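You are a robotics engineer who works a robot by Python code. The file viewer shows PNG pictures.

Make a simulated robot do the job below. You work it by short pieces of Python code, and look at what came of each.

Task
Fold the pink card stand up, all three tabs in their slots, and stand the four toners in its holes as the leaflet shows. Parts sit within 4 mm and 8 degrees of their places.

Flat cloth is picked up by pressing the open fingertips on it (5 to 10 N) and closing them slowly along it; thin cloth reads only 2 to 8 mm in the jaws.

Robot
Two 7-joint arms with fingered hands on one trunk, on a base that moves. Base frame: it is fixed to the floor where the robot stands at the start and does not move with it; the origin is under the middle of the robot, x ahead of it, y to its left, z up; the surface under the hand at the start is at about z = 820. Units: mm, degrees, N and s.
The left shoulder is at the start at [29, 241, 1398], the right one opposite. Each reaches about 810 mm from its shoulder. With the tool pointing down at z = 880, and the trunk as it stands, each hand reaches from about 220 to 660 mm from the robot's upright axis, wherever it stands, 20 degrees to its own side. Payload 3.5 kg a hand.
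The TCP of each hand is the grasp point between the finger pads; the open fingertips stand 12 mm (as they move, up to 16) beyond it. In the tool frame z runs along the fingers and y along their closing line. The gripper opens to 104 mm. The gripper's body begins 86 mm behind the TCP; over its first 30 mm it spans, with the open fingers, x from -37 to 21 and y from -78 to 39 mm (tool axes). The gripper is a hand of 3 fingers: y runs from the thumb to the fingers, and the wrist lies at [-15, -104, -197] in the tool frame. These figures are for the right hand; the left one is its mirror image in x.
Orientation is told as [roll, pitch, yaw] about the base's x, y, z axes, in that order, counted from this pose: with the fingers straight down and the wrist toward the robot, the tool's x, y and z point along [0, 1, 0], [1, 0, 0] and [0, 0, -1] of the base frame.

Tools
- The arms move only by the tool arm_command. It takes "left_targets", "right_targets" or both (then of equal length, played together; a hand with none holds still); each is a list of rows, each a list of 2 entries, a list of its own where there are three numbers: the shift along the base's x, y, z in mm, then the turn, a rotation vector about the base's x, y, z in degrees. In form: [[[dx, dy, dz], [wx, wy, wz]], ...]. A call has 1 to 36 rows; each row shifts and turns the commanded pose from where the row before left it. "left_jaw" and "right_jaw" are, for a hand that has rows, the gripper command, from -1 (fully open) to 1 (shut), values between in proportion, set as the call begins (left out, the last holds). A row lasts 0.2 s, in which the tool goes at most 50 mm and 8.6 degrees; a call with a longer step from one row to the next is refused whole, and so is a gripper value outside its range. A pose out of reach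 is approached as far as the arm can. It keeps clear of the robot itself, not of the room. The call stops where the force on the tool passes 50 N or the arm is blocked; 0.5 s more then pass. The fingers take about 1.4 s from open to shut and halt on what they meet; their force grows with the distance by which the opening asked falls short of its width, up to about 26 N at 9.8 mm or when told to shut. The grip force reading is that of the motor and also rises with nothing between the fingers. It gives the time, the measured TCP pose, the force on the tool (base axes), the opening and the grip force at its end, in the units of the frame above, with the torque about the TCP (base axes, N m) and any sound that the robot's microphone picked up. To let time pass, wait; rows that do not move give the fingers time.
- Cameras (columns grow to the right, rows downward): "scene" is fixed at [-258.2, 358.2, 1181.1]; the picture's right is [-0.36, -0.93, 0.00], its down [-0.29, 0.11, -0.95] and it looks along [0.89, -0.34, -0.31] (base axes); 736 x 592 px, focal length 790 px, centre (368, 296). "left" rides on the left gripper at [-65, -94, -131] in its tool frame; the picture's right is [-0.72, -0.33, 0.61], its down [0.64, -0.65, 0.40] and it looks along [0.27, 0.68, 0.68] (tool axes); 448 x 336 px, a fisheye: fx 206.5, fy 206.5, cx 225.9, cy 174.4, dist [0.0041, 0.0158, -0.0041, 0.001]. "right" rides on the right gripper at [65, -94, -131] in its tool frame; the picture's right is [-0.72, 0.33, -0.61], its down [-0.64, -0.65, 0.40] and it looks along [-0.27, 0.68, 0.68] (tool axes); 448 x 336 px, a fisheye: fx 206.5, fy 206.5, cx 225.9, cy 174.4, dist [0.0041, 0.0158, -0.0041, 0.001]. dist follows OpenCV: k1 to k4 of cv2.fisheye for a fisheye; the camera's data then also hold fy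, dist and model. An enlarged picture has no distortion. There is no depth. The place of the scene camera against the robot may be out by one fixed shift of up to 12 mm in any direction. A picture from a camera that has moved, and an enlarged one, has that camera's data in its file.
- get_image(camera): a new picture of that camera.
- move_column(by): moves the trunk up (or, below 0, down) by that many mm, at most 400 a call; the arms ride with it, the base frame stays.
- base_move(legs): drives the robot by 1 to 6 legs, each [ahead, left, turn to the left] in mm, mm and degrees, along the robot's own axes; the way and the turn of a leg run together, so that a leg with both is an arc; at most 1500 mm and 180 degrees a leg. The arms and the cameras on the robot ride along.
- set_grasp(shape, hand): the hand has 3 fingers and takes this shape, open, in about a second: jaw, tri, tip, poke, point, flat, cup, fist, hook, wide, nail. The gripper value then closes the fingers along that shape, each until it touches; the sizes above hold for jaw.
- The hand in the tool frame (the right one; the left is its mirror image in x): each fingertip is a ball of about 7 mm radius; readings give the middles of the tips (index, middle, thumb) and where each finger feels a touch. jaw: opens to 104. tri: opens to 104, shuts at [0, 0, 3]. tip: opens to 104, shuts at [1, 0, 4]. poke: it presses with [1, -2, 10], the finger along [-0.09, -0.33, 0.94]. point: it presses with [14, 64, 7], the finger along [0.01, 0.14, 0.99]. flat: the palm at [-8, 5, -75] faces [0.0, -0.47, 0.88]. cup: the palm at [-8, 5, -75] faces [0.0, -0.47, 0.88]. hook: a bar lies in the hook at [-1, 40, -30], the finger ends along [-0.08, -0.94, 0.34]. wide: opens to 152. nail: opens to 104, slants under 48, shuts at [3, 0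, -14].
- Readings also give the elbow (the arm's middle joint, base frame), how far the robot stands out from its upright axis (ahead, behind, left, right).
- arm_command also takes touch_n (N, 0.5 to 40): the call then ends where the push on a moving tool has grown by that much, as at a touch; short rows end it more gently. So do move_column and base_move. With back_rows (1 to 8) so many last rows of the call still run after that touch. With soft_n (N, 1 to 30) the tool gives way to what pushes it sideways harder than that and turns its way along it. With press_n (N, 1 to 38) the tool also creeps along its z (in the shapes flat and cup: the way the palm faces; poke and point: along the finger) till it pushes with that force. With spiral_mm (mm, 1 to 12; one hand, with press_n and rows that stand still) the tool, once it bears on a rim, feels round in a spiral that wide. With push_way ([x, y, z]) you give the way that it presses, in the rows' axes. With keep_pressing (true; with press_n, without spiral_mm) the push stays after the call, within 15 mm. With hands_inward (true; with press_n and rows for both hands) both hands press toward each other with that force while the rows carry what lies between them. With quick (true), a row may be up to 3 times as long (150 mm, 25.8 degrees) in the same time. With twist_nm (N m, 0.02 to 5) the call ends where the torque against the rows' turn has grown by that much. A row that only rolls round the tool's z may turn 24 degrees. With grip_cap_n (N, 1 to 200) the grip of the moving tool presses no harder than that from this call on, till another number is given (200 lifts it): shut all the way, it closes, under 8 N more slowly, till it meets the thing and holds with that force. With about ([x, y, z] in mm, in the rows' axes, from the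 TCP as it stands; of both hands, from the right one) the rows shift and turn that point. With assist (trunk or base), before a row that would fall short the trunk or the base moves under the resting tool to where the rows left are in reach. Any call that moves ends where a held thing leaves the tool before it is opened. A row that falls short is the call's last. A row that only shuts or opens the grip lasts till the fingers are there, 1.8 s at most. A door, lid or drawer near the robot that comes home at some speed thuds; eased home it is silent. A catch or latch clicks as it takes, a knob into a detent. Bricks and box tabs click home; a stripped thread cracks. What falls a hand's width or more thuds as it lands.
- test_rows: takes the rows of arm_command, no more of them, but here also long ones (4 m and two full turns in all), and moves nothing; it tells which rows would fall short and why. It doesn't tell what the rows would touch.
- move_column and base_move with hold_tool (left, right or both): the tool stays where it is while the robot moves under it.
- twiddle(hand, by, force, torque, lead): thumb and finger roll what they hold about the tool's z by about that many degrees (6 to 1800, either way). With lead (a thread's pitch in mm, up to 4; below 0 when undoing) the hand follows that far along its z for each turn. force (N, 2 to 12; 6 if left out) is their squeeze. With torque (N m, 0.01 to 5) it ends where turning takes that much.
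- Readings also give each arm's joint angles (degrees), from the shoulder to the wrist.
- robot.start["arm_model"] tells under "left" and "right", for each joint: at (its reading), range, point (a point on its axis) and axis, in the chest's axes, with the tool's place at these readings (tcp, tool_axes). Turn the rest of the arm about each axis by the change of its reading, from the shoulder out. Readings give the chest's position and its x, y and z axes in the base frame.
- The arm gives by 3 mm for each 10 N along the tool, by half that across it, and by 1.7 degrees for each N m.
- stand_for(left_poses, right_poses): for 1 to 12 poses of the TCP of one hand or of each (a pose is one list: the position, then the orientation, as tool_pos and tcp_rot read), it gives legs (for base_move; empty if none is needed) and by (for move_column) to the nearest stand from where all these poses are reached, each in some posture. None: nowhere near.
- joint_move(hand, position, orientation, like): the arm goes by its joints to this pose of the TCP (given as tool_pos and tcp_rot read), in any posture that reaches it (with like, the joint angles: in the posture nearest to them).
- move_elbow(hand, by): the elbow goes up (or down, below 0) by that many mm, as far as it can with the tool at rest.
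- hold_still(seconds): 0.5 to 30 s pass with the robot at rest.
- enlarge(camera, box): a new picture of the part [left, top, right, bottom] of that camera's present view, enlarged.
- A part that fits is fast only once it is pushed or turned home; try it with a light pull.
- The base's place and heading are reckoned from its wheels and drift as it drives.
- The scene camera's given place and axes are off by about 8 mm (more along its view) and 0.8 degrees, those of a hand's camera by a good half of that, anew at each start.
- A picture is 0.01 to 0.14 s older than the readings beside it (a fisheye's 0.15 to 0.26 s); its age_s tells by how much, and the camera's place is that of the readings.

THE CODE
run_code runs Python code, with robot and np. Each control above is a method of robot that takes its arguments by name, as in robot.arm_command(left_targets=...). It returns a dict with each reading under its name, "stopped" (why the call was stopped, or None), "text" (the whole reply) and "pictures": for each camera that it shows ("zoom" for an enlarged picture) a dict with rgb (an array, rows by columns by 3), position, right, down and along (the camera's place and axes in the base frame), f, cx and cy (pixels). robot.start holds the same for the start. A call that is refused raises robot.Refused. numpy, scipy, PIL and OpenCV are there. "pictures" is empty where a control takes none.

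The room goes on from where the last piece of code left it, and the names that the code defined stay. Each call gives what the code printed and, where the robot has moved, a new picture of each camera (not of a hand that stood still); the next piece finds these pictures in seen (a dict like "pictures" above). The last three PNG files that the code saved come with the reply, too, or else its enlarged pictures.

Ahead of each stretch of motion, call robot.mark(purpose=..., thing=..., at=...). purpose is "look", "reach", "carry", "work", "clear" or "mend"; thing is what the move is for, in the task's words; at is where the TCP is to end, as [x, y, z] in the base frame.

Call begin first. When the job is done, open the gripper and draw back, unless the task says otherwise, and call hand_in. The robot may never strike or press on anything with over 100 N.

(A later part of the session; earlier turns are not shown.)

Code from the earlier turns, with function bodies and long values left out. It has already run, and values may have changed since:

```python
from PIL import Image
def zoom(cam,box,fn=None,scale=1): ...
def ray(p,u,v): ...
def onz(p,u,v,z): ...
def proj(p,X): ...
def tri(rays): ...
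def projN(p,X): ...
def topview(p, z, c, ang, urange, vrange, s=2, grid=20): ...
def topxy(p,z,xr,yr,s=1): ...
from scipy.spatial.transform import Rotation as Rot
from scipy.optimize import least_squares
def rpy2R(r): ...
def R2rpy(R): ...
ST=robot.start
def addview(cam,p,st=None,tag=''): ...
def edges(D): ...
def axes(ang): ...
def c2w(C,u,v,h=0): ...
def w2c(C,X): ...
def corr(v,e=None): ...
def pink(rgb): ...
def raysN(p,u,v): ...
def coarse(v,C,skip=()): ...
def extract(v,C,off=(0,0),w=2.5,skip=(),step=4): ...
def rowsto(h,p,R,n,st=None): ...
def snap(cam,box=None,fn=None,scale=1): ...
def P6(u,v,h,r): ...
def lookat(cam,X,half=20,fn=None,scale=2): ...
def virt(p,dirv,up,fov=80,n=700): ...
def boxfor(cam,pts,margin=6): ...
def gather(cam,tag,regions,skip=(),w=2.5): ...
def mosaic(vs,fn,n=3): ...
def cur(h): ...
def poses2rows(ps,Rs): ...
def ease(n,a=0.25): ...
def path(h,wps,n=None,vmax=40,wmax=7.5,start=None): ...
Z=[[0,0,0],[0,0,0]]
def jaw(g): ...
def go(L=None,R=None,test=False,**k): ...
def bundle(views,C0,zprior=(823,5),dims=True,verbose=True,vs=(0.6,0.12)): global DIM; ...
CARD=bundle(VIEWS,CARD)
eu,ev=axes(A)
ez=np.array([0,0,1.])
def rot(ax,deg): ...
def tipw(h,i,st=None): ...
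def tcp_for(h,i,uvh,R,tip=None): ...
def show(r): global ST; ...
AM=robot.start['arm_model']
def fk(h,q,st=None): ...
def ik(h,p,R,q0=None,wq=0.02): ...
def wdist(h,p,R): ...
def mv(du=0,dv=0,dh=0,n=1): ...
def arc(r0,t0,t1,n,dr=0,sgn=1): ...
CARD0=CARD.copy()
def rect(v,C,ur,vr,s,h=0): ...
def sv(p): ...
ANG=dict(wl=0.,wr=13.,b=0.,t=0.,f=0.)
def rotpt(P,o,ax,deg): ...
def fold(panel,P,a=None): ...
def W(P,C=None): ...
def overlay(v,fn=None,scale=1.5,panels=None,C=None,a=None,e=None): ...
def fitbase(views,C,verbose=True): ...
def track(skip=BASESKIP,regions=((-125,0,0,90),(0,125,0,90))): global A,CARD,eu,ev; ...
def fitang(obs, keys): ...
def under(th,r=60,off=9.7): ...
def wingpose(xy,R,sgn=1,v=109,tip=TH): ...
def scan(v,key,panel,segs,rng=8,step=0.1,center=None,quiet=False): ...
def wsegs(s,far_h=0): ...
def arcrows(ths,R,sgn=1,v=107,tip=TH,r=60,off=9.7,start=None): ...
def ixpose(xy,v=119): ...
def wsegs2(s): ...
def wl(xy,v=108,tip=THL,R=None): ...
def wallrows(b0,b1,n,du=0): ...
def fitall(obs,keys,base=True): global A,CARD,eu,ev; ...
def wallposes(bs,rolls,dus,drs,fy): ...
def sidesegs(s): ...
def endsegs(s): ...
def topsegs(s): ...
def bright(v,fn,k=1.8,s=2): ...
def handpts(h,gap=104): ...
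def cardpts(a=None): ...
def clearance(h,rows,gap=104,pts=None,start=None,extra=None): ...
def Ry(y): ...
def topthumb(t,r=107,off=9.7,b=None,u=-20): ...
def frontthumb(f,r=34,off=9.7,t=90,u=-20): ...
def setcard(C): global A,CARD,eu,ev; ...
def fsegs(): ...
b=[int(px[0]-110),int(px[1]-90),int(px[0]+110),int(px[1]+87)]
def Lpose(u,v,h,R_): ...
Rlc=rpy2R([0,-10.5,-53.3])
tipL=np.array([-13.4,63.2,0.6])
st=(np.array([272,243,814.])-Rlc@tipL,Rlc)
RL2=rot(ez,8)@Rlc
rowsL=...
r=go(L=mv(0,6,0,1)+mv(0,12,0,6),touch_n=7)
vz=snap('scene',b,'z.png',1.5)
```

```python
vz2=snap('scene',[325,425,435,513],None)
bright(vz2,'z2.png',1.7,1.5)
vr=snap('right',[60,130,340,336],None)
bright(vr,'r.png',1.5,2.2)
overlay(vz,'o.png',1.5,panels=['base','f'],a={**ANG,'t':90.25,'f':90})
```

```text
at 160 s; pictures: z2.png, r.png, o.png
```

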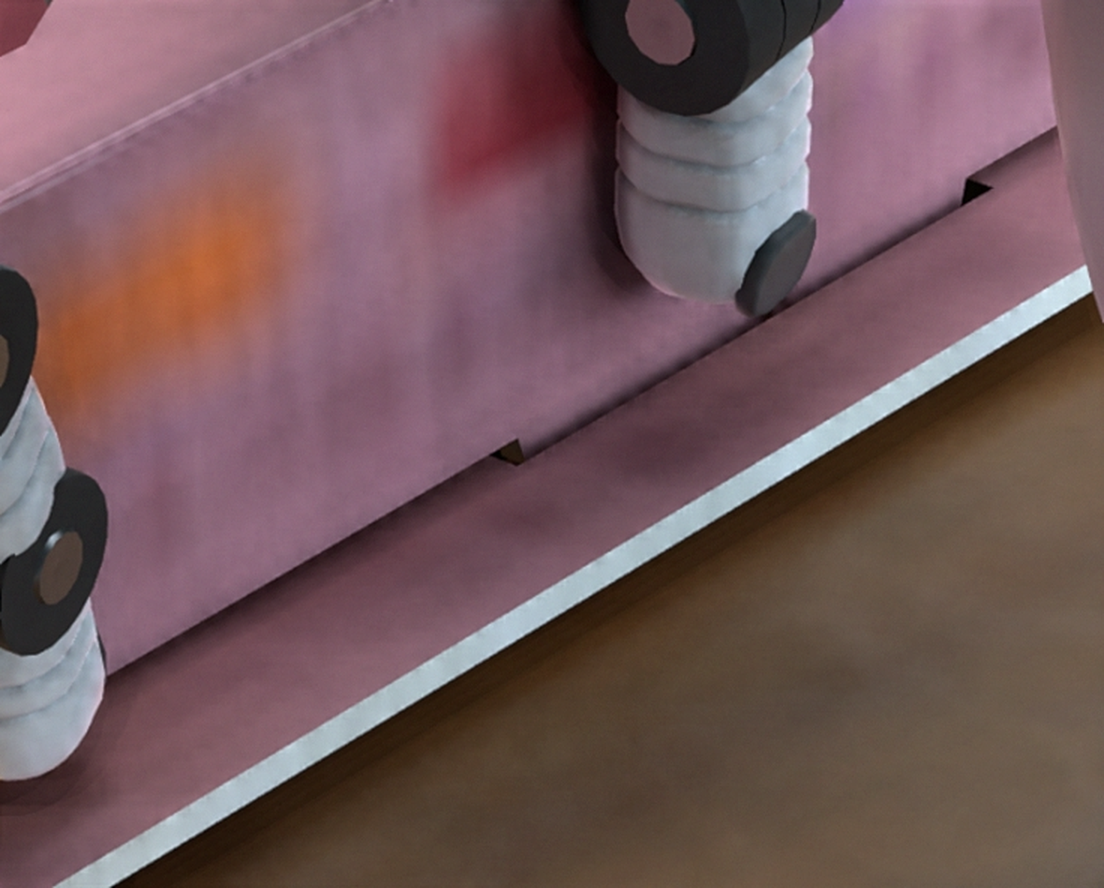

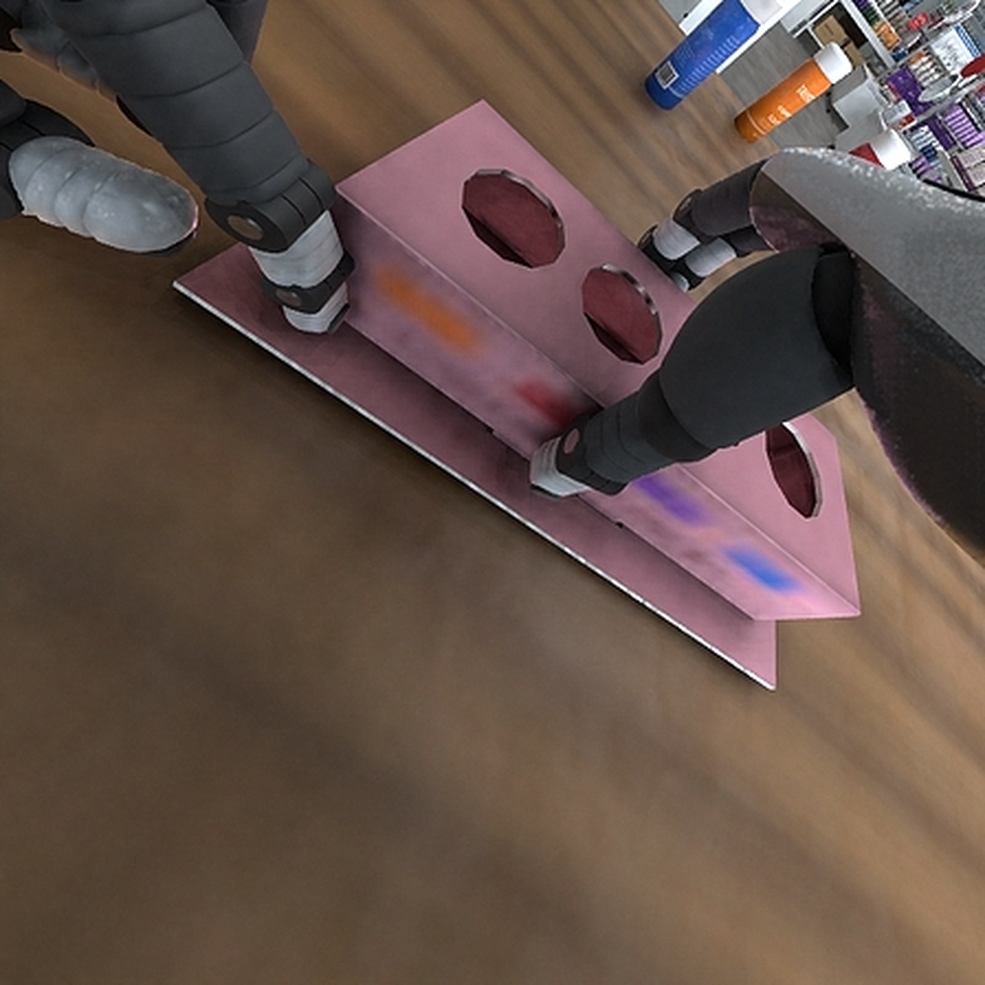

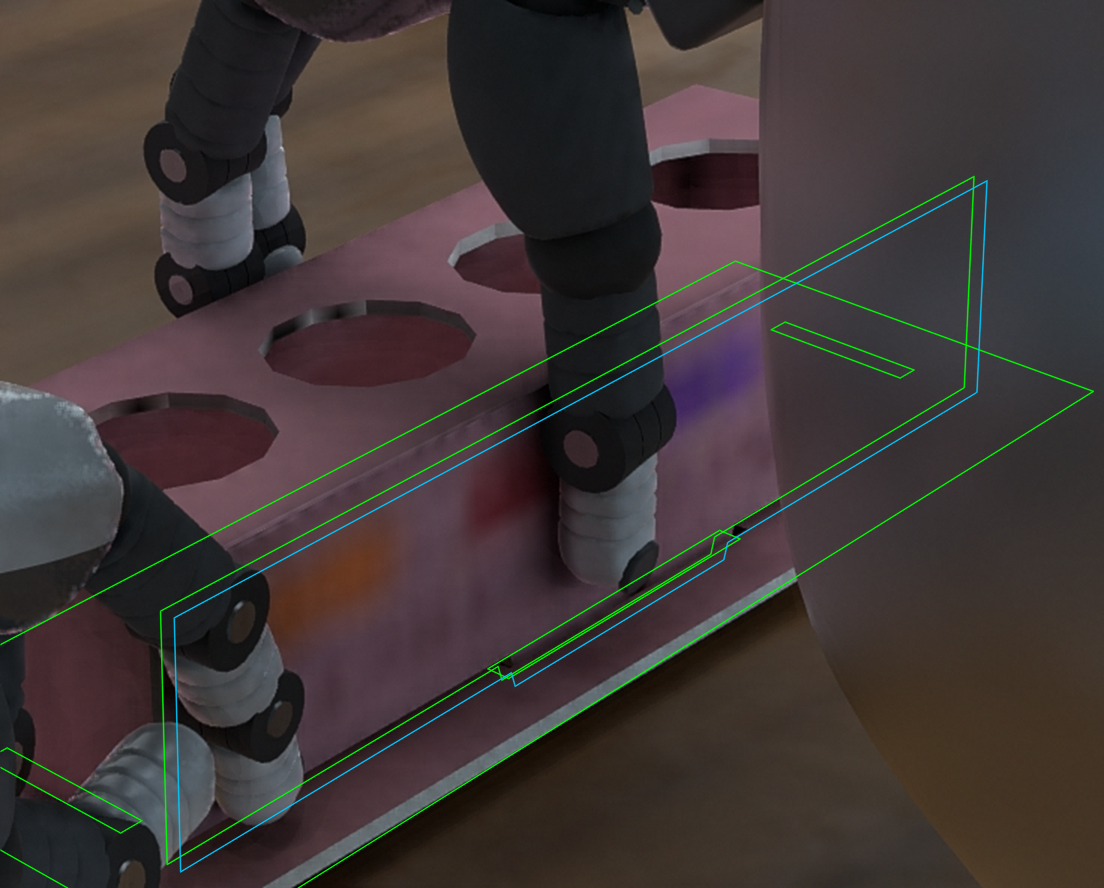

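```python
p,Rr=cur('right'); piv=c2w(CARD,-15,89,30)
robot.mark(purpose='work',thing='front tab of the pink card stand',at=(p-5*ez).tolist())
rows=[[(-0.5*ez).tolist(),(0.8*eu).tolist()] for i in range(5)]+[Z]*2
r=go(R=rows,about=(piv-p).tolist()) if False else None
# same turn about the fingers, written as plain rows so that the left hand can go along
ps=[];Rs=[]
for k in range(6):
    Q=rot(eu,0.8*k); ps.append(piv+Q@(p-piv)-0.5*k*ez); Rs.append(Q@Rr)
rowsR=poses2rows(np.array(ps),np.array(Rs))+[Z]*2
print(rowsR)
go(L=mv(0,-1,-5,5),R=rowsR,test=True)
r=go(L=mv(0,-1,-5,5),R=rowsR)
vz=snap('scene',b,'z.png',1.5)
vz2=snap('scene',[325,425,435,513],None)
bright(vz2,'z2.png',1.7,1.5)
```

```text
[[[-0.01099638805703762, -0.0057156187459952434, -0.9648484877852752], [0.36895499774637425, -0.7098395661260177, -1.0768499805713827e-15]], [[-0.005236477907885728, -0.0027217765631917246, -0.9649762108706454], [0.3689549977463743, -0.7098395661260186, 2.7624977868272534e-16]], [[0.0005244531029688915, 0.0002725962353338218, -0.9650132859225096], [0.36895499774637425, -0.7098395661260187, -8.755351383408933e-16]], [[0.006285281870646031, 0.00326691589069128, -0.9649597057128858], [0.3689549977463741, -0.709839566126016, -1.4872449434211939e-15]], [[0.01204488531016068, 0.006260598654307614, -0.9648154806872071], [0.36895499774637447, -0.7098395661260192, -5.49005182090476e-16]], [[0, 0, 0], [0, 0, 0]], [[0, 0, 0], [0, 0, 0]]]
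every row is in reach
left fingertips at the last pose, as now bent (base frame): [[252.0, 202.0, 832.0], [215.0, 274.0, 877.0], [225.0, 224.0, 853.0]]
right fingertips at the last pose, as now bent (base frame): [[359.0, 170.0, 850.0], [367.0, 155.0, 850.0], [289.0, 126.0, 836.0]]
stopped: None t 161.8
left uvh [-159.8    5.3   -0.9] rot [0.0, -10.0, -46.2] F(uvz) [-0.6 -4.  -0.4] gap 95.9 gf 0.0 | index [-96.5  11.   10.2] thumb [-129.7   -5.    30.9]
     q [-49.2, 36.5, 11.9, 132.2, 66.0, -39.2, -49.5]
right uvh [-13.9  55.8  27.6] rot [-0.4, -9.7, 28.6] F(uvz) [1.2 2.1 5.8] gap 72.2 gf 18.3 | index [-19.8  91.7  29. ] thumb [-14.    9.5  15.4]
     q [47.3, -1.0, -94.4, 101.1, -2.7, -82.2, 73.4]
    left_mean force : [-4.05, -0.41, 0.54]
    left_touch : [[-7.6, 63.6, -0.1], None, None]
    right_mean force : [2.72, 0.18, 6.77]
    right_touch : [[5.5, 31.4, 4.4], [-10.9, 29.5, 3.9], [0.9, -43.2, 5.0]]
at 162 s; pictures: scene, right, left, z.png, z2.png
```

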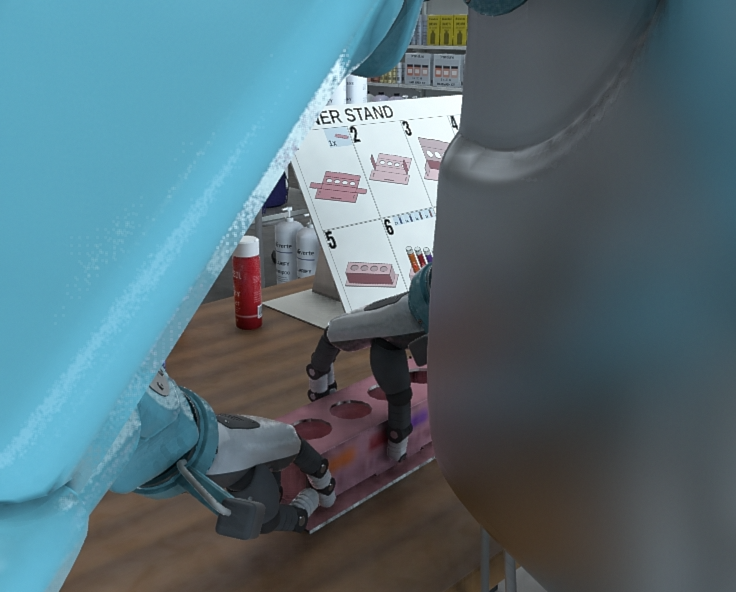

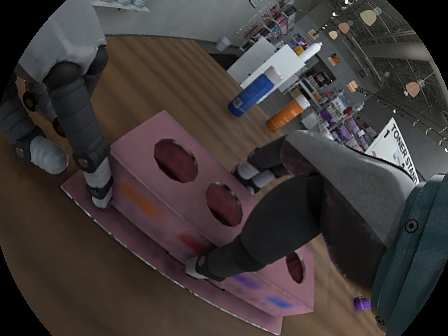

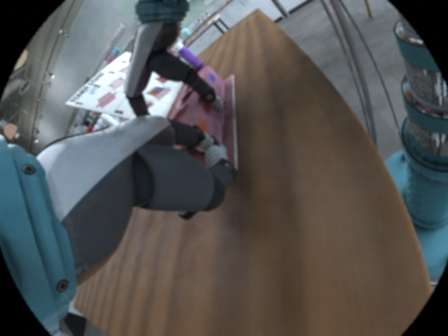

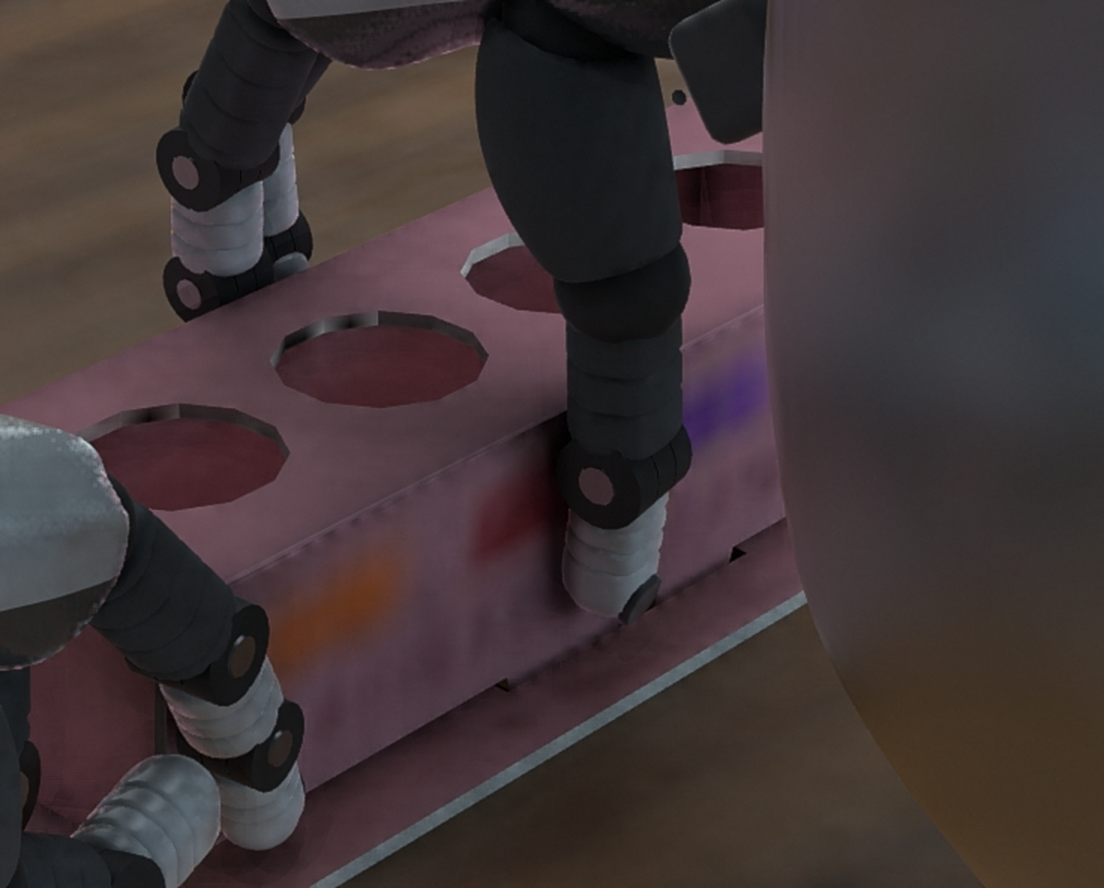

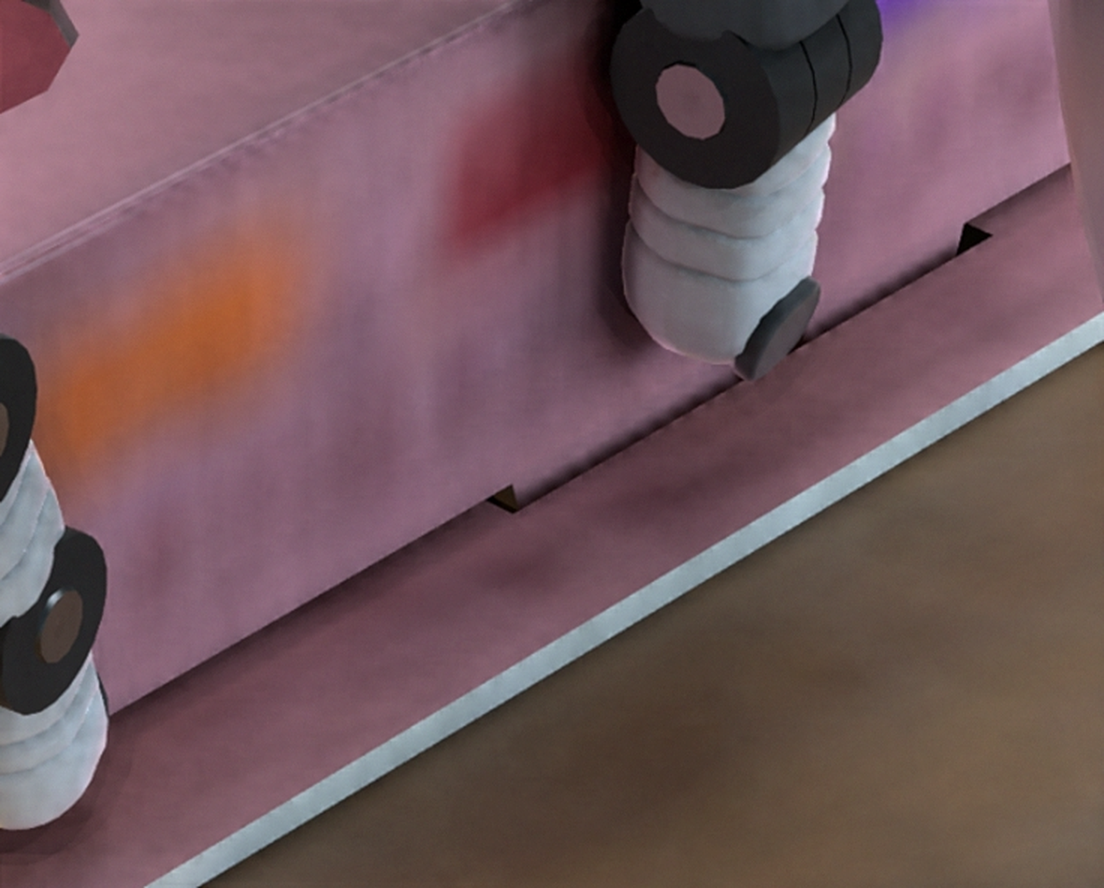

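```python
p,Rr=cur('right')
robot.mark(purpose='work',thing='front tab of the pink card stand',at=(p-3*ez).tolist())
ps=[];Rs=[]
for k in range(5):
    Q=rot(eu,0.25*k); ps.append(piv+Q@(p-piv)-1.0*k*ez); Rs.append(Q@Rr)
rowsR=poses2rows(np.array(ps),np.array(Rs))+[Z]*2
r=go(L=mv(0,-2.5,-1.0,4),R=rowsR)
vz2=snap('scene',[325,425,435,513],None)
bright(vz2,'z2.png',1.7,1.5)
```

```text
stopped: None t 163.3
left uvh [-159.2    4.    -1.1] rot [0.2, -9.9, -45.9] F(uvz) [ 0.1 -0.2 -0.3] gap 95.9 gf 0.0 | index [-95.9   9.9   9.9] thumb [-128.9   -6.3   30.6]
     q [-49.5, 36.1, 11.8, 132.4, 65.5, -39.0, -49.4]
right uvh [-14.2  55.6  26.2] rot [-0.2, -10.5, 28.5] F(uvz) [ 1.7  0.  14.4] gap 72.1 gf 18.0 | index [-20.   91.5  28.1] thumb [-12.7   8.9  13.6]
     q [46.9, -0.8, -94.7, 101.1, -3.9, -81.8, 73.9]
    left_mean force : [-0.8, -0.17, -0.24]
    right_mean force : [1.21, -1.1, 13.51]
    right_touch : [[5.3, 31.9, 3.9], [-10.6, 30.7, 3.9], [0.2, -43.8, 5.0]]
at 163 s; pictures: scene, z2.png
```

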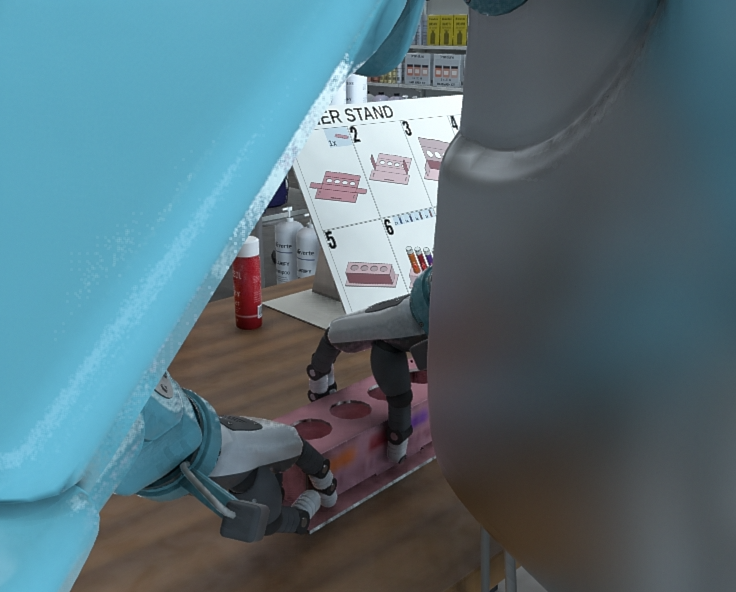

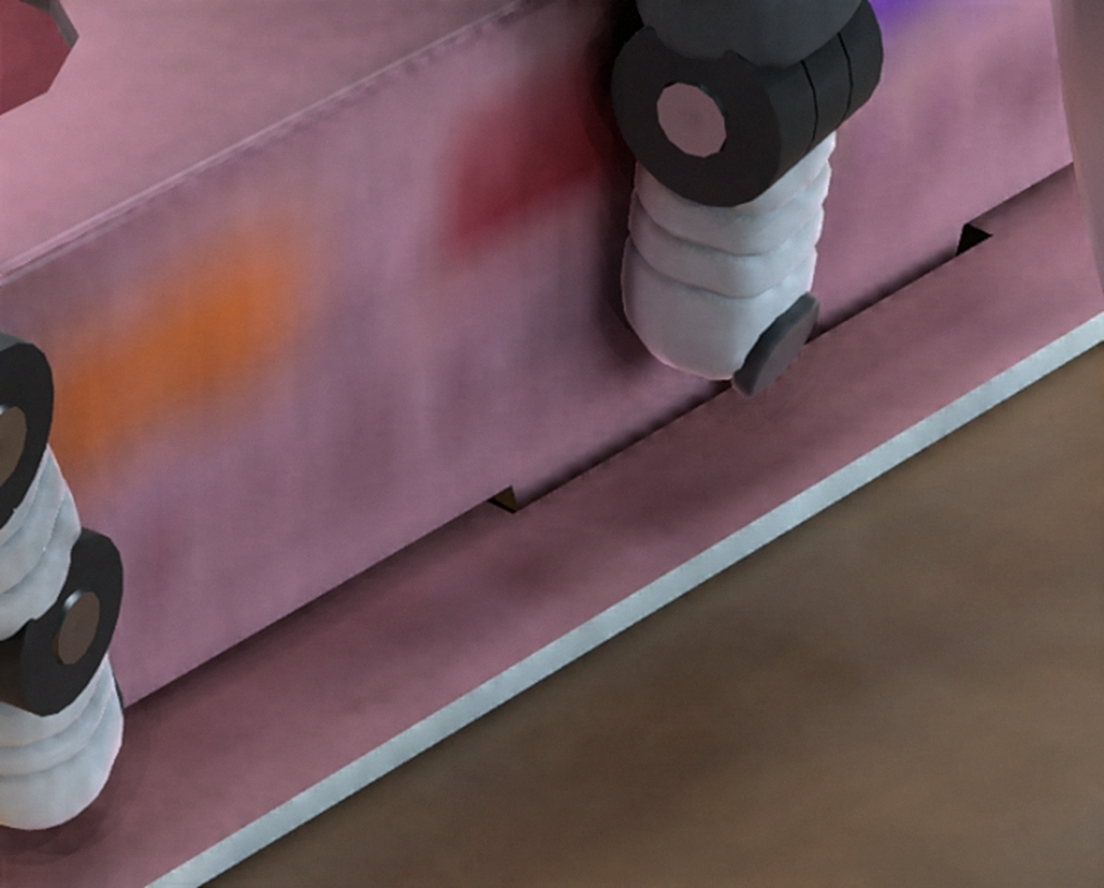

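```python
views={k:v for k,v in globals().items() if isinstance(v,dict) and 'rgb' in v}
for k,v in views.items(): print(k,v.get('cam'),v['rgb'].shape,round(float(v['f'])),np.round(v['position']),np.round(v['along'],2))
import glob
print(sorted(glob.glob('*.png')))
s0=robot.start['pictures']['scene']['rgb']
Image.fromarray(s0).resize((1104,888),Image.LANCZOS).save('s0.png')
v6=snap('scene',[370,185,440,300],None); bright(v6,'l6.png',1.0,1.5)
```

```text
z None (448, 448, 3) 318 [ 251.  224. 1248.] [ 0.7  0.3 -0.7]
S0 None (592, 736, 3) 1530 [-258.  358. 1181.] [ 0.9 -0.3 -0.3]
L0 None (448, 448, 3) 318 [ 251.  224. 1248.] [ 0.7  0.3 -0.7]
R0 None (448, 448, 3) 172 [ 435.  -24. 1259.] [ 0.7 -0.3 -0.7]
S1 None (592, 736, 3) 3060 [-258.  358. 1181.] [ 0.9 -0.3 -0.3]
S2 None (592, 736, 3) 3341 [-258.  358. 1181.] [ 0.9 -0.3 -0.3]
R1 None (448, 448, 3) 181 [ 435.  -24. 1259.] [ 0.7 -0.3 -0.7]
S3 None (592, 736, 3) 5286 [-258.  358. 1181.] [ 0.9 -0.3 -0.3]
S4 None (592, 736, 3) 6461 [-258.  358. 1181.] [ 0.9 -0.3 -0.3]
S5 None (592, 736, 3) 3060 [-258.  358. 1181.] [ 0.9 -0.3 -0.3]
v scene (592, 736, 3) 1586 [-258.  358. 1181.] [ 0.9 -0.3 -0.3]
T_s scene (592, 736, 3) 2751 [-258.  358. 1181.] [ 0.9 -0.3 -0.3]
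T_l left (448, 448, 3) 723 [ 251.  224. 1248.] [ 0.7  0.3 -0.7]
T_r right (448, 448, 3) 229 [ 435.  -24. 1259.] [ 0.7 -0.3 -0.7]
Tp left (448, 448, 3) 302 [ 251.  224. 1248.] [ 0.7  0.3 -0.7]
W1 right (448, 448, 3) 244 [ 435.  -24. 1259.] [ 0.7 -0.3 -0.7]
W2 left (448, 448, 3) 236 [ 251.  224. 1248.] [ 0.7  0.3 -0.7]
vs scene (592, 736, 3) 790 [-258.  358. 1181.] [ 0.9 -0.3 -0.3]
v2 right (448, 448, 3) 489 [336.  19. 964.] [-0.1  0.7 -0.7]
va scene (592, 736, 3) 2704 [-258.  358. 1181.] [ 0.9 -0.3 -0.3]
vb_ scene (592, 736, 3) 7965 [-258.  358. 1181.] [ 0.9 -0.3 -0.3]
vc left (448, 448, 3) 501 [125. 354. 921.] [ 0.7 -0.5 -0.5]
vr right (448, 448, 3) 204 [205. 152. 975.] [ 0.8  0.1 -0.6]
vz scene (592, 736, 3) 2642 [-258.  358. 1181.] [ 0.9 -0.3 -0.3]
vz2 scene (592, 736, 3) 5286 [-258.  358. 1181.] [ 0.9 -0.3 -0.3]
vl left (336, 448, 3) 206 [126. 354. 922.] [ 0.7 -0.5 -0.5]
['a.png', 'b.png', 'c.png', 'o.png', 'r.png', 's.png', 'z.png', 'z2.png']
at 163 s; pictures: s0.png, l6.png
```

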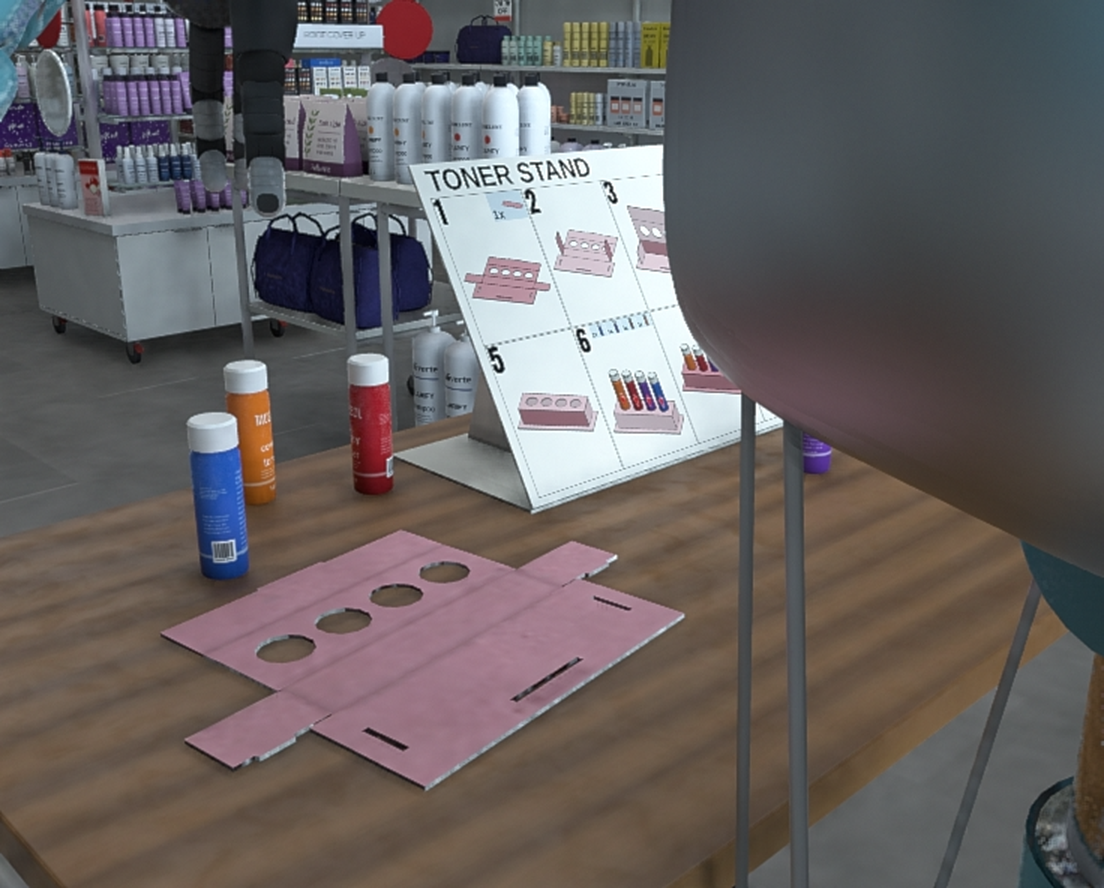

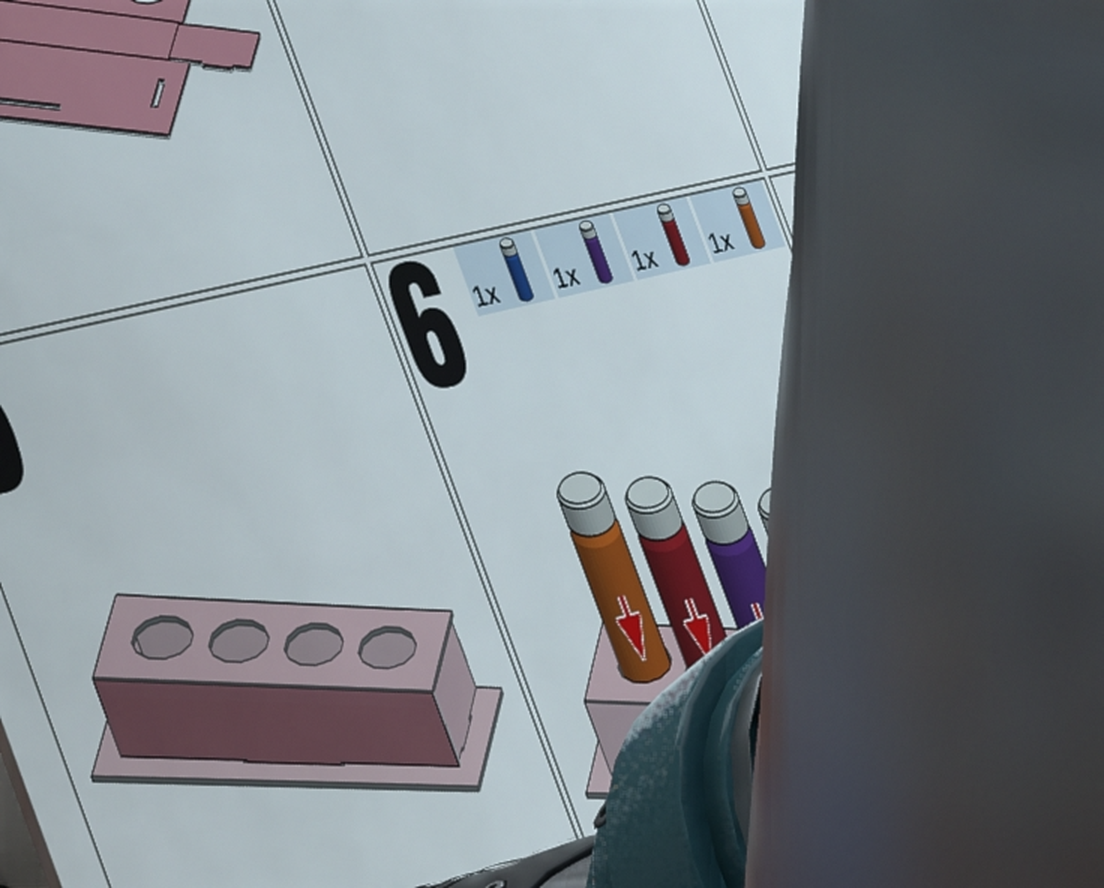

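```python
HU={'orange':-72.2,'red':-24.1,'purple':24.1,'blue':72.2}
def stD(D):
    c0=np.array(ST['chest position']); c1=np.array(robot.start['chest position']); k=D/152.
    a=np.radians(5.49+(1.41-5.49)*k)
    return {'chest position':c0+(c1-c0)*k,'chest axes':[[np.cos(a),0,-np.sin(a)],[0,1,0],[np.sin(a),0,np.cos(a)]]}
def ik2(h,p,R,q0,st,wq=0.02):
    rg=np.array(AM[h]['range']); q0=np.array(q0,float)
    def f(q):
        a,b_,_=fk(h,q,st); return np.r_[a-p,Rot.from_matrix(b_@R.T).as_rotvec(degrees=True)*3,(q-q0)*wq]
    s=least_squares(f,np.clip(q0,rg[:,0]+2.1,rg[:,1]-2.1),bounds=(rg[:,0]+2,rg[:,1]-2))
    return s.x,np.linalg.norm(s.fun[:6])
qL=[0,35,0,110,20,-80,20]
for D in (0,50,100):
    st=stD(D)
    for pitch in (0,-12):
        q,e=ik2('left',np.array([690,258,924.]),rpy2R([0,pitch,0]),qL,st); print('D',D,'pitch',pitch,'pick',np.round(q),round(e,1))
        for yaw in (0,-30,-60,-90):
            out=[]
            for hz in (927,982):
                P=c2w(CARD,-72.2,53,0); P[2]=hz
                q,e=ik2('left',P,rpy2R([0,pitch,yaw]),qL,st); out.append((np.round(q).astype(int).tolist(),round(e,1)))
            print('    yaw',yaw,out)
```

```text
D 0 pitch 0 pick [ 58.  10. -14.  52.  15. -66.   5.] 0.0
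    yaw 0 [([21, 43, -42, 142, 20, -103, 57], np.float64(46.6)), ([43, 45, -47, 142, 44, -113, 67], np.float64(60.6))]
    yaw -30 [([1, 54, -17, 142, 45, -71, 20], np.float64(29.4)), ([18, 59, -20, 142, 62, -79, 24], np.float64(44.4))]
    yaw -60 [([-4, 45, -6, 142, 60, -78, -18], np.float64(0.0)), ([8, 46, -3, 142, 72, -88, -12], np.float64(12.5))]
    yaw -90 [([8, 39, -7, 131, 76, -95, -47], np.float64(0.0)), ([15, 39, -5, 135, 83, -102, -38], np.float64(0.0))]
D 0 pitch -12 pick [ 47.  13. -14.  67.  13. -57.   9.] 0.0
    yaw 0 [([10, 47, -68, 142, -36, -91, 75], np.float64(59.1)), ([74, 40, -90, 142, 37, -113, 96], np.float64(85.7))]
    yaw -30 [([-26, 54, -2, 142, 41, -42, 9], np.float64(32.8)), ([-14, 46, 10, 142, 65, -65, -2], np.float64(54.8))]
    yaw -60 [([-17, 39, 7, 140, 68, -69, -33], np.float64(0.0)), ([-8, 39, 12, 142, 77, -80, -27], np.float64(10.5))]
    yaw -90 [([1, 33, 4, 126, 84, -95, -58], np.float64(0.0)), ([8, 34, 6, 131, 89, -101, -48], np.float64(0.0))]
D 50 pitch 0 pick [ 59.   8. -14.  38.  14. -54.   2.] 0.1
    yaw 0 [([-11, 29, -24, 142, -2, -86, 37], np.float64(14.1)), ([18, 41, -38, 142, 20, -104, 54], np.float64(43.0))]
    yaw -30 [([-14, 39, -13, 142, 27, -72, 9], np.float64(0.4)), ([1, 51, -16, 142, 45, -75, 18], np.float64(26.2))]
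    yaw -60 [([-7, 44, -11, 134, 55, -71, -24], np.float64(0.0)), ([-2, 45, -6, 141, 61, -80, -18], np.float64(0.0))]
    yaw -90 [([3, 37, -11, 124, 71, -89, -55], np.float64(0.0)), ([8, 38, -8, 130, 76, -96, -47], np.float64(0.0))]
D 50 pitch -12 pick [ 46.  11. -14.  56.  12. -47.   7.] 0.0
    yaw 0 [([-28, 24, -20, 142, -20, -61, 37], np.float64(15.3)), ([15, 45, -67, 142, -27, -96, 72], np.float64(59.1))]
    yaw -30 [([-28, 41, -8, 142, 23, -49, 7], np.float64(0.0)), ([-24, 54, -3, 142, 42, -46, 10], np.float64(31.0))]
    yaw -60 [([-19, 39, 1, 131, 66, -61, -41], np.float64(0.0)), ([-15, 39, 6, 139, 69, -70, -33], np.float64(0.0))]
    yaw -90 [([-2, 31, 0, 118, 79, -91, -67], np.float64(0.0)), ([2, 32, 3, 125, 84, -96, -58], np.float64(0.0))]
D 100 pitch 0 pick [ 64.   4. -10.  12.  13. -35.  -3.] 7.6
    yaw 0 [([-20, 21, -18, 135, -6, -73, 29], np.float64(0.0)), ([-11, 28, -23, 142, 0, -88, 35], np.float64(11.8))]
    yaw -30 [([-17, 37, -16, 133, 23, -62, 6], np.float64(0.0)), ([-13, 38, -13, 142, 28, -73, 9], np.float64(0.0))]
    yaw -60 [([-9, 42, -16, 125, 53, -64, -30], np.float64(0.0)), ([-7, 43, -11, 133, 56, -72, -24], np.float64(0.0))]
    yaw -90 [([1, 35, -14, 115, 67, -84, -63], np.float64(0.0)), ([4, 37, -11, 123, 71, -91, -55], np.float64(0.0))]
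D 100 pitch -12 pick [ 49.   8. -14.  37.  13. -33.   4.] 0.0
    yaw 0 [([-31, 16, -15, 135, -16, -53, 28], np.float64(0.0)), ([-26, 25, -21, 142, -18, -64, 37], np.float64(15.2))]
    yaw -30 [([-27, 40, -13, 132, 21, -40, 6], np.float64(0.0)), ([-27, 41, -8, 142, 25, -51, 7], np.float64(0.0))]
    yaw -60 [([-19, 36, -4, 122, 66, -57, -49], np.float64(0.0)), ([-18, 38, 1, 131, 67, -63, -40], np.float64(0.0))]
    yaw -90 [([-3, 28, -2, 109, 76, -88, -76], np.float64(0.0)), ([-1, 30, 0, 117, 79, -92, -67], np.float64(0.0))]
at 163 s; pictures: none, as the robot has not moved
```

```python
print('orig in card frame',w2c(CARD,np.array(CARD0[:3])))
pl,Rl=cur('left'); pr,Rr=cur('right')
RLs=rpy2R([0,0,-20])
rowsL=path('left',[(pl-8*ev-6*eu+14*ez,Rl),(pl-4*ev-35*eu+60*ez,rpy2R([0,-7,-43])),(np.array([290,300,925.]),rpy2R([0,-3,-35])),(np.array([370,310,935.]),RLs)],n=11)
rowsR=[[(1.7*ez).tolist(),[0,0,0]]]*2+path('right',[(pr+34*ev-9*eu,Rr)],n=7)
go(L=rowsL,R=rowsR,test=True)
print(np.round([np.linalg.norm(r_[0]) for r_ in rowsL]))
```

```text
orig in card frame [-11.2  27.9   0. ]
left hand would fall short: row 4, 5 (row 4: joint 4 at its end (1 is at the shoulder); short by 4.0 mm and 1.0 degrees; another posture of the arm reaches the last pose; with assist the robot looks for a place from which the rows are in reach)
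left fingertips at the last pose, as now bent (base frame): [[425.0, 277.0, 934.0], [367.0, 322.0, 991.0], [393.0, 283.0, 961.0]]
right fingertips at the last pose, as now bent (base frame): [[383.0, 192.0, 850.0], [391.0, 178.0, 849.0], [314.0, 148.0, 835.0]]
[10. 19. 31. 21. 26. 34. 33. 28. 28. 20. 10.]
at 163 s; pictures: scene
```

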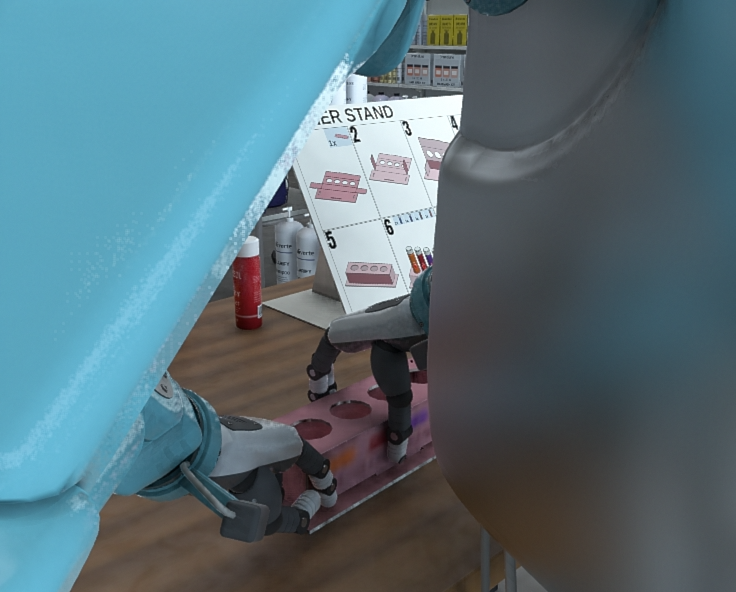

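```python
rowsL=path('left',[Lpose(-108,2,17,Rl),Lpose(-148,14,40,rpy2R([0,-8,-48])),Lpose(-170,75,70,rpy2R([0,-4,-42])),(np.array([375,315,935.]),RLs)],n=11)
go(L=rowsL,R=rowsR,test=True)
p=pl.copy();R_=Rl.copy()
for d,w in rowsL:
    p=p+d; R_=Rot.from_rotvec(w,degrees=True).as_matrix()@R_; print(np.round(w2c(CARD,p+R_@tipL)),round(wdist('left',p,R_)))
```

```text
every row is in reach
left fingertips at the last pose, as now bent (base frame): [[430.0, 282.0, 934.0], [372.0, 328.0, 991.0], [398.0, 288.0, 961.0]]
right fingertips at the last pose, as now bent (base frame): [[383.0, 192.0, 850.0], [391.0, 178.0, 849.0], [314.0, 148.0, 835.0]]
[-104.    3.   14.] 281
[-120.    4.   24.] 277
[-146.   13.   39.] 279
[-165.   37.   53.] 278
[-172.   69.   67.] 280
[-163.   94.   78.] 274
[-151.  120.   89.] 270
[-136.  148.   98.] 270
[-115.  177.  106.] 274
[-96. 196. 110.] 279
[-86. 206. 111.] 283
at 163 s; pictures: scene
```

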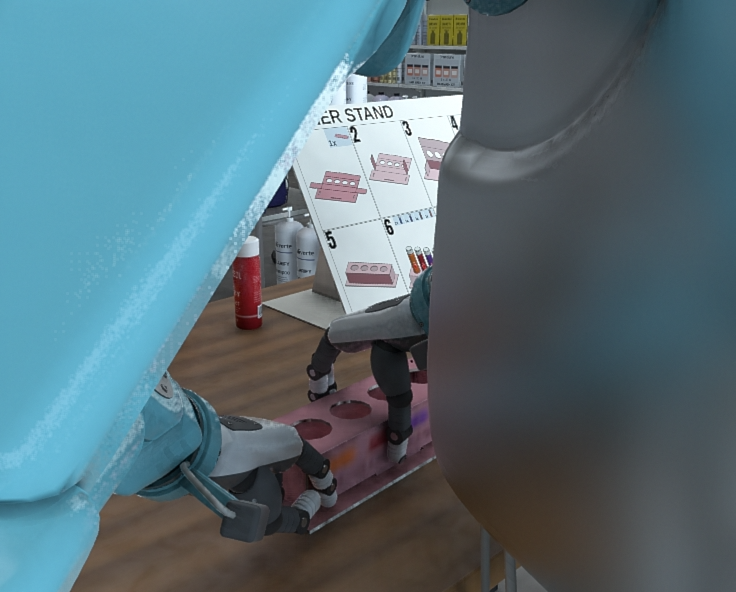

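```python
robot.mark(purpose='carry',thing='pink card stand',at=(pr+34*ev-9*eu).tolist())
r=go(L=rowsL,R=rowsR)
b=[250,325,440,478+0]
vz=snap('scene',[225,335,435,504],None); bright(vz,'z.png',1.5,1.5)
```

```text
stopped: None t 165.9
left uvh [-141.5  173.   110.2] rot [0.0, 0.0, -19.8] F(uvz) [-0.1  0.6 -0.8] gap 95.9 gf 0.1 | index [-86.6 206.8 110.3] thumb [-106.2  180.6  137. ]
     q [-8.7, 53.0, 7.1, 132.9, 49.6, -70.6, 11.1]
right uvh [-22.1  89.4  26.4] rot [-0.4, -10.2, 28.9] F(uvz) [ 0.8 -0.9  4.8] gap 70.7 gf 17.8 | index [-29.1 124.   28.1] thumb [-20.3  41.7  13.1]
     q [45.8, -4.7, -90.2, 93.0, -3.2, -77.2, 69.1]
    right_touch : [[5.8, 29.8, 3.6], [-10.3, 30.2, 3.5], [-1.1, -43.7, 4.1]]
at 166 s; pictures: scene, right, left, z.png
```

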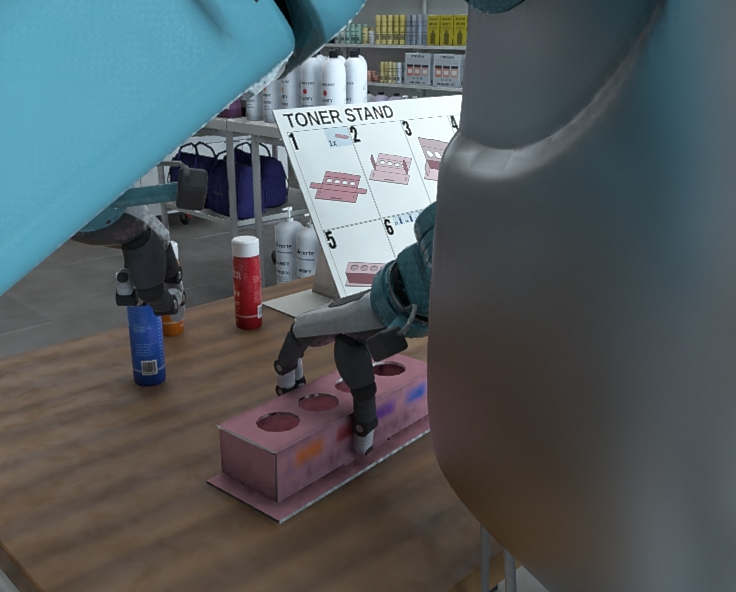

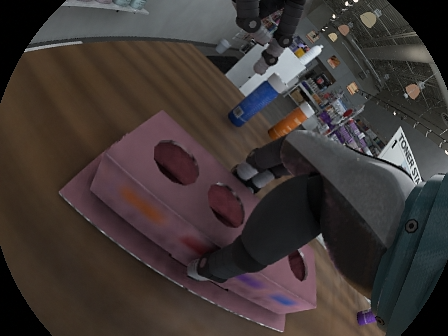

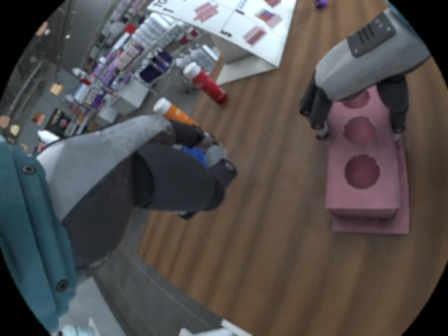

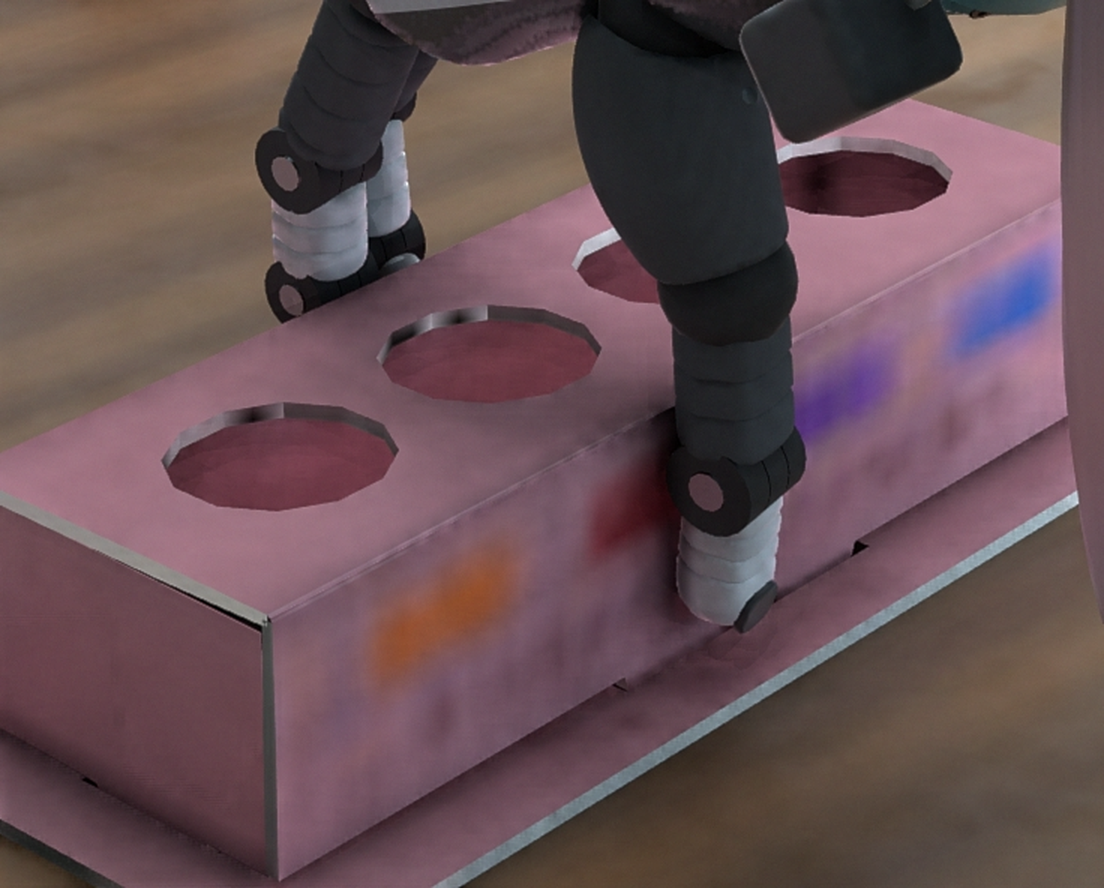

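```python
pr,Rr=cur('right')
robot.mark(purpose='clear',thing='pink card stand',at=(pr+60*ez).tolist())
r=go(R=[Z,Z,[(2*ez).tolist(),[0,0,0]],[(4*ez).tolist(),[0,0,0]]],right_jaw=-1.0)
print(r['right_touch'])
vz=snap('scene',[200,345,435,534],None); bright(vz,'z.png',1.5,1.5)
```

```text
stopped: None t 172.9
left uvh [-141.3  173.1  109.8] rot [0.0, 0.0, -19.9] F(uvz) [0.2 0.2 0. ] gap 95.9 gf 0.2 | index [-86.3 206.8 109.9] thumb [-105.9  180.6  136.6]
     q [-8.8, 52.9, 7.1, 132.9, 49.6, -70.4, 11.0]
right uvh [-23.6  88.1  32.7] rot [-0.4, -10.2, 28.8] F(uvz) [ 0.7 -0.7 -0.8] gap 96.7 gf 0.0 | index [-30.8 143.6  38.3] thumb [-22.7  30.3  20.7]
     q [46.0, -4.7, -89.8, 93.7, -3.0, -78.0, 68.7]
Traceback (most recent call last):
  File "code106", line 5, in <module>
    print(r['right_touch'])
          ~^^^^^^^^^^^^^^^
KeyError: 'right_touch'
at 173 s; pictures: scene, right
```

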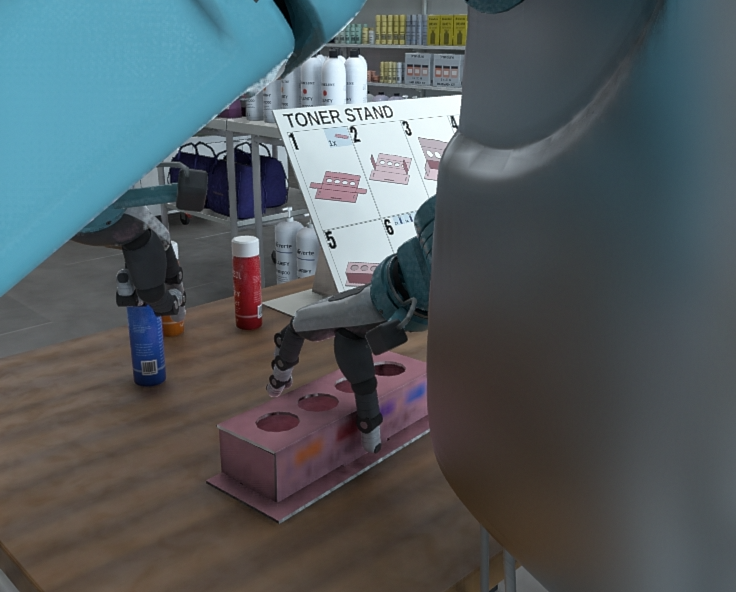

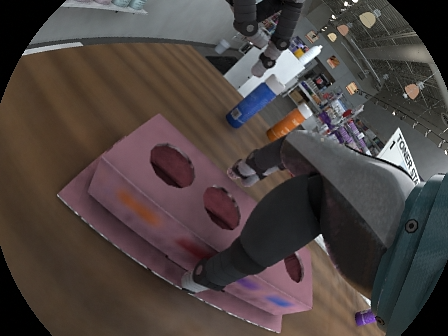

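```python
r=robot.move_column(by=60); show(r); print(r['chest position'])
vs=snap('scene',None,'s.png',1.3)
vz=snap('scene',[200,340,450,541],None); bright(vz,'z.png',1.5,1.5)
```

```text
stopped: None t 176.3
left uvh [-140.5  172.9  170.1] rot [0.0, 0.1, -19.8] F(uvz) [-0.3  0.1  0.1] gap 95.9 gf 0.0 | index [-85.6 206.7 170.1] thumb [-105.1  180.5  196.9]
     q [-7.7, 60.9, 0.4, 130.7, 50.4, -64.2, 16.8]
right uvh [-21.6  88.8  89.6] rot [-0.4, -10.2, 28.8] F(uvz) [ 0.5  0.3 -0.6] gap 96.7 gf 0.1 | index [-29.  144.9  95.8] thumb [-20.7  30.9  77.6]
     q [45.5, -4.6, -89.7, 92.0, -1.5, -76.1, 68.8]
[22.0, -0.7, 1307.8]
at 177 s; pictures: scene, right, left, s.png, z.png
```

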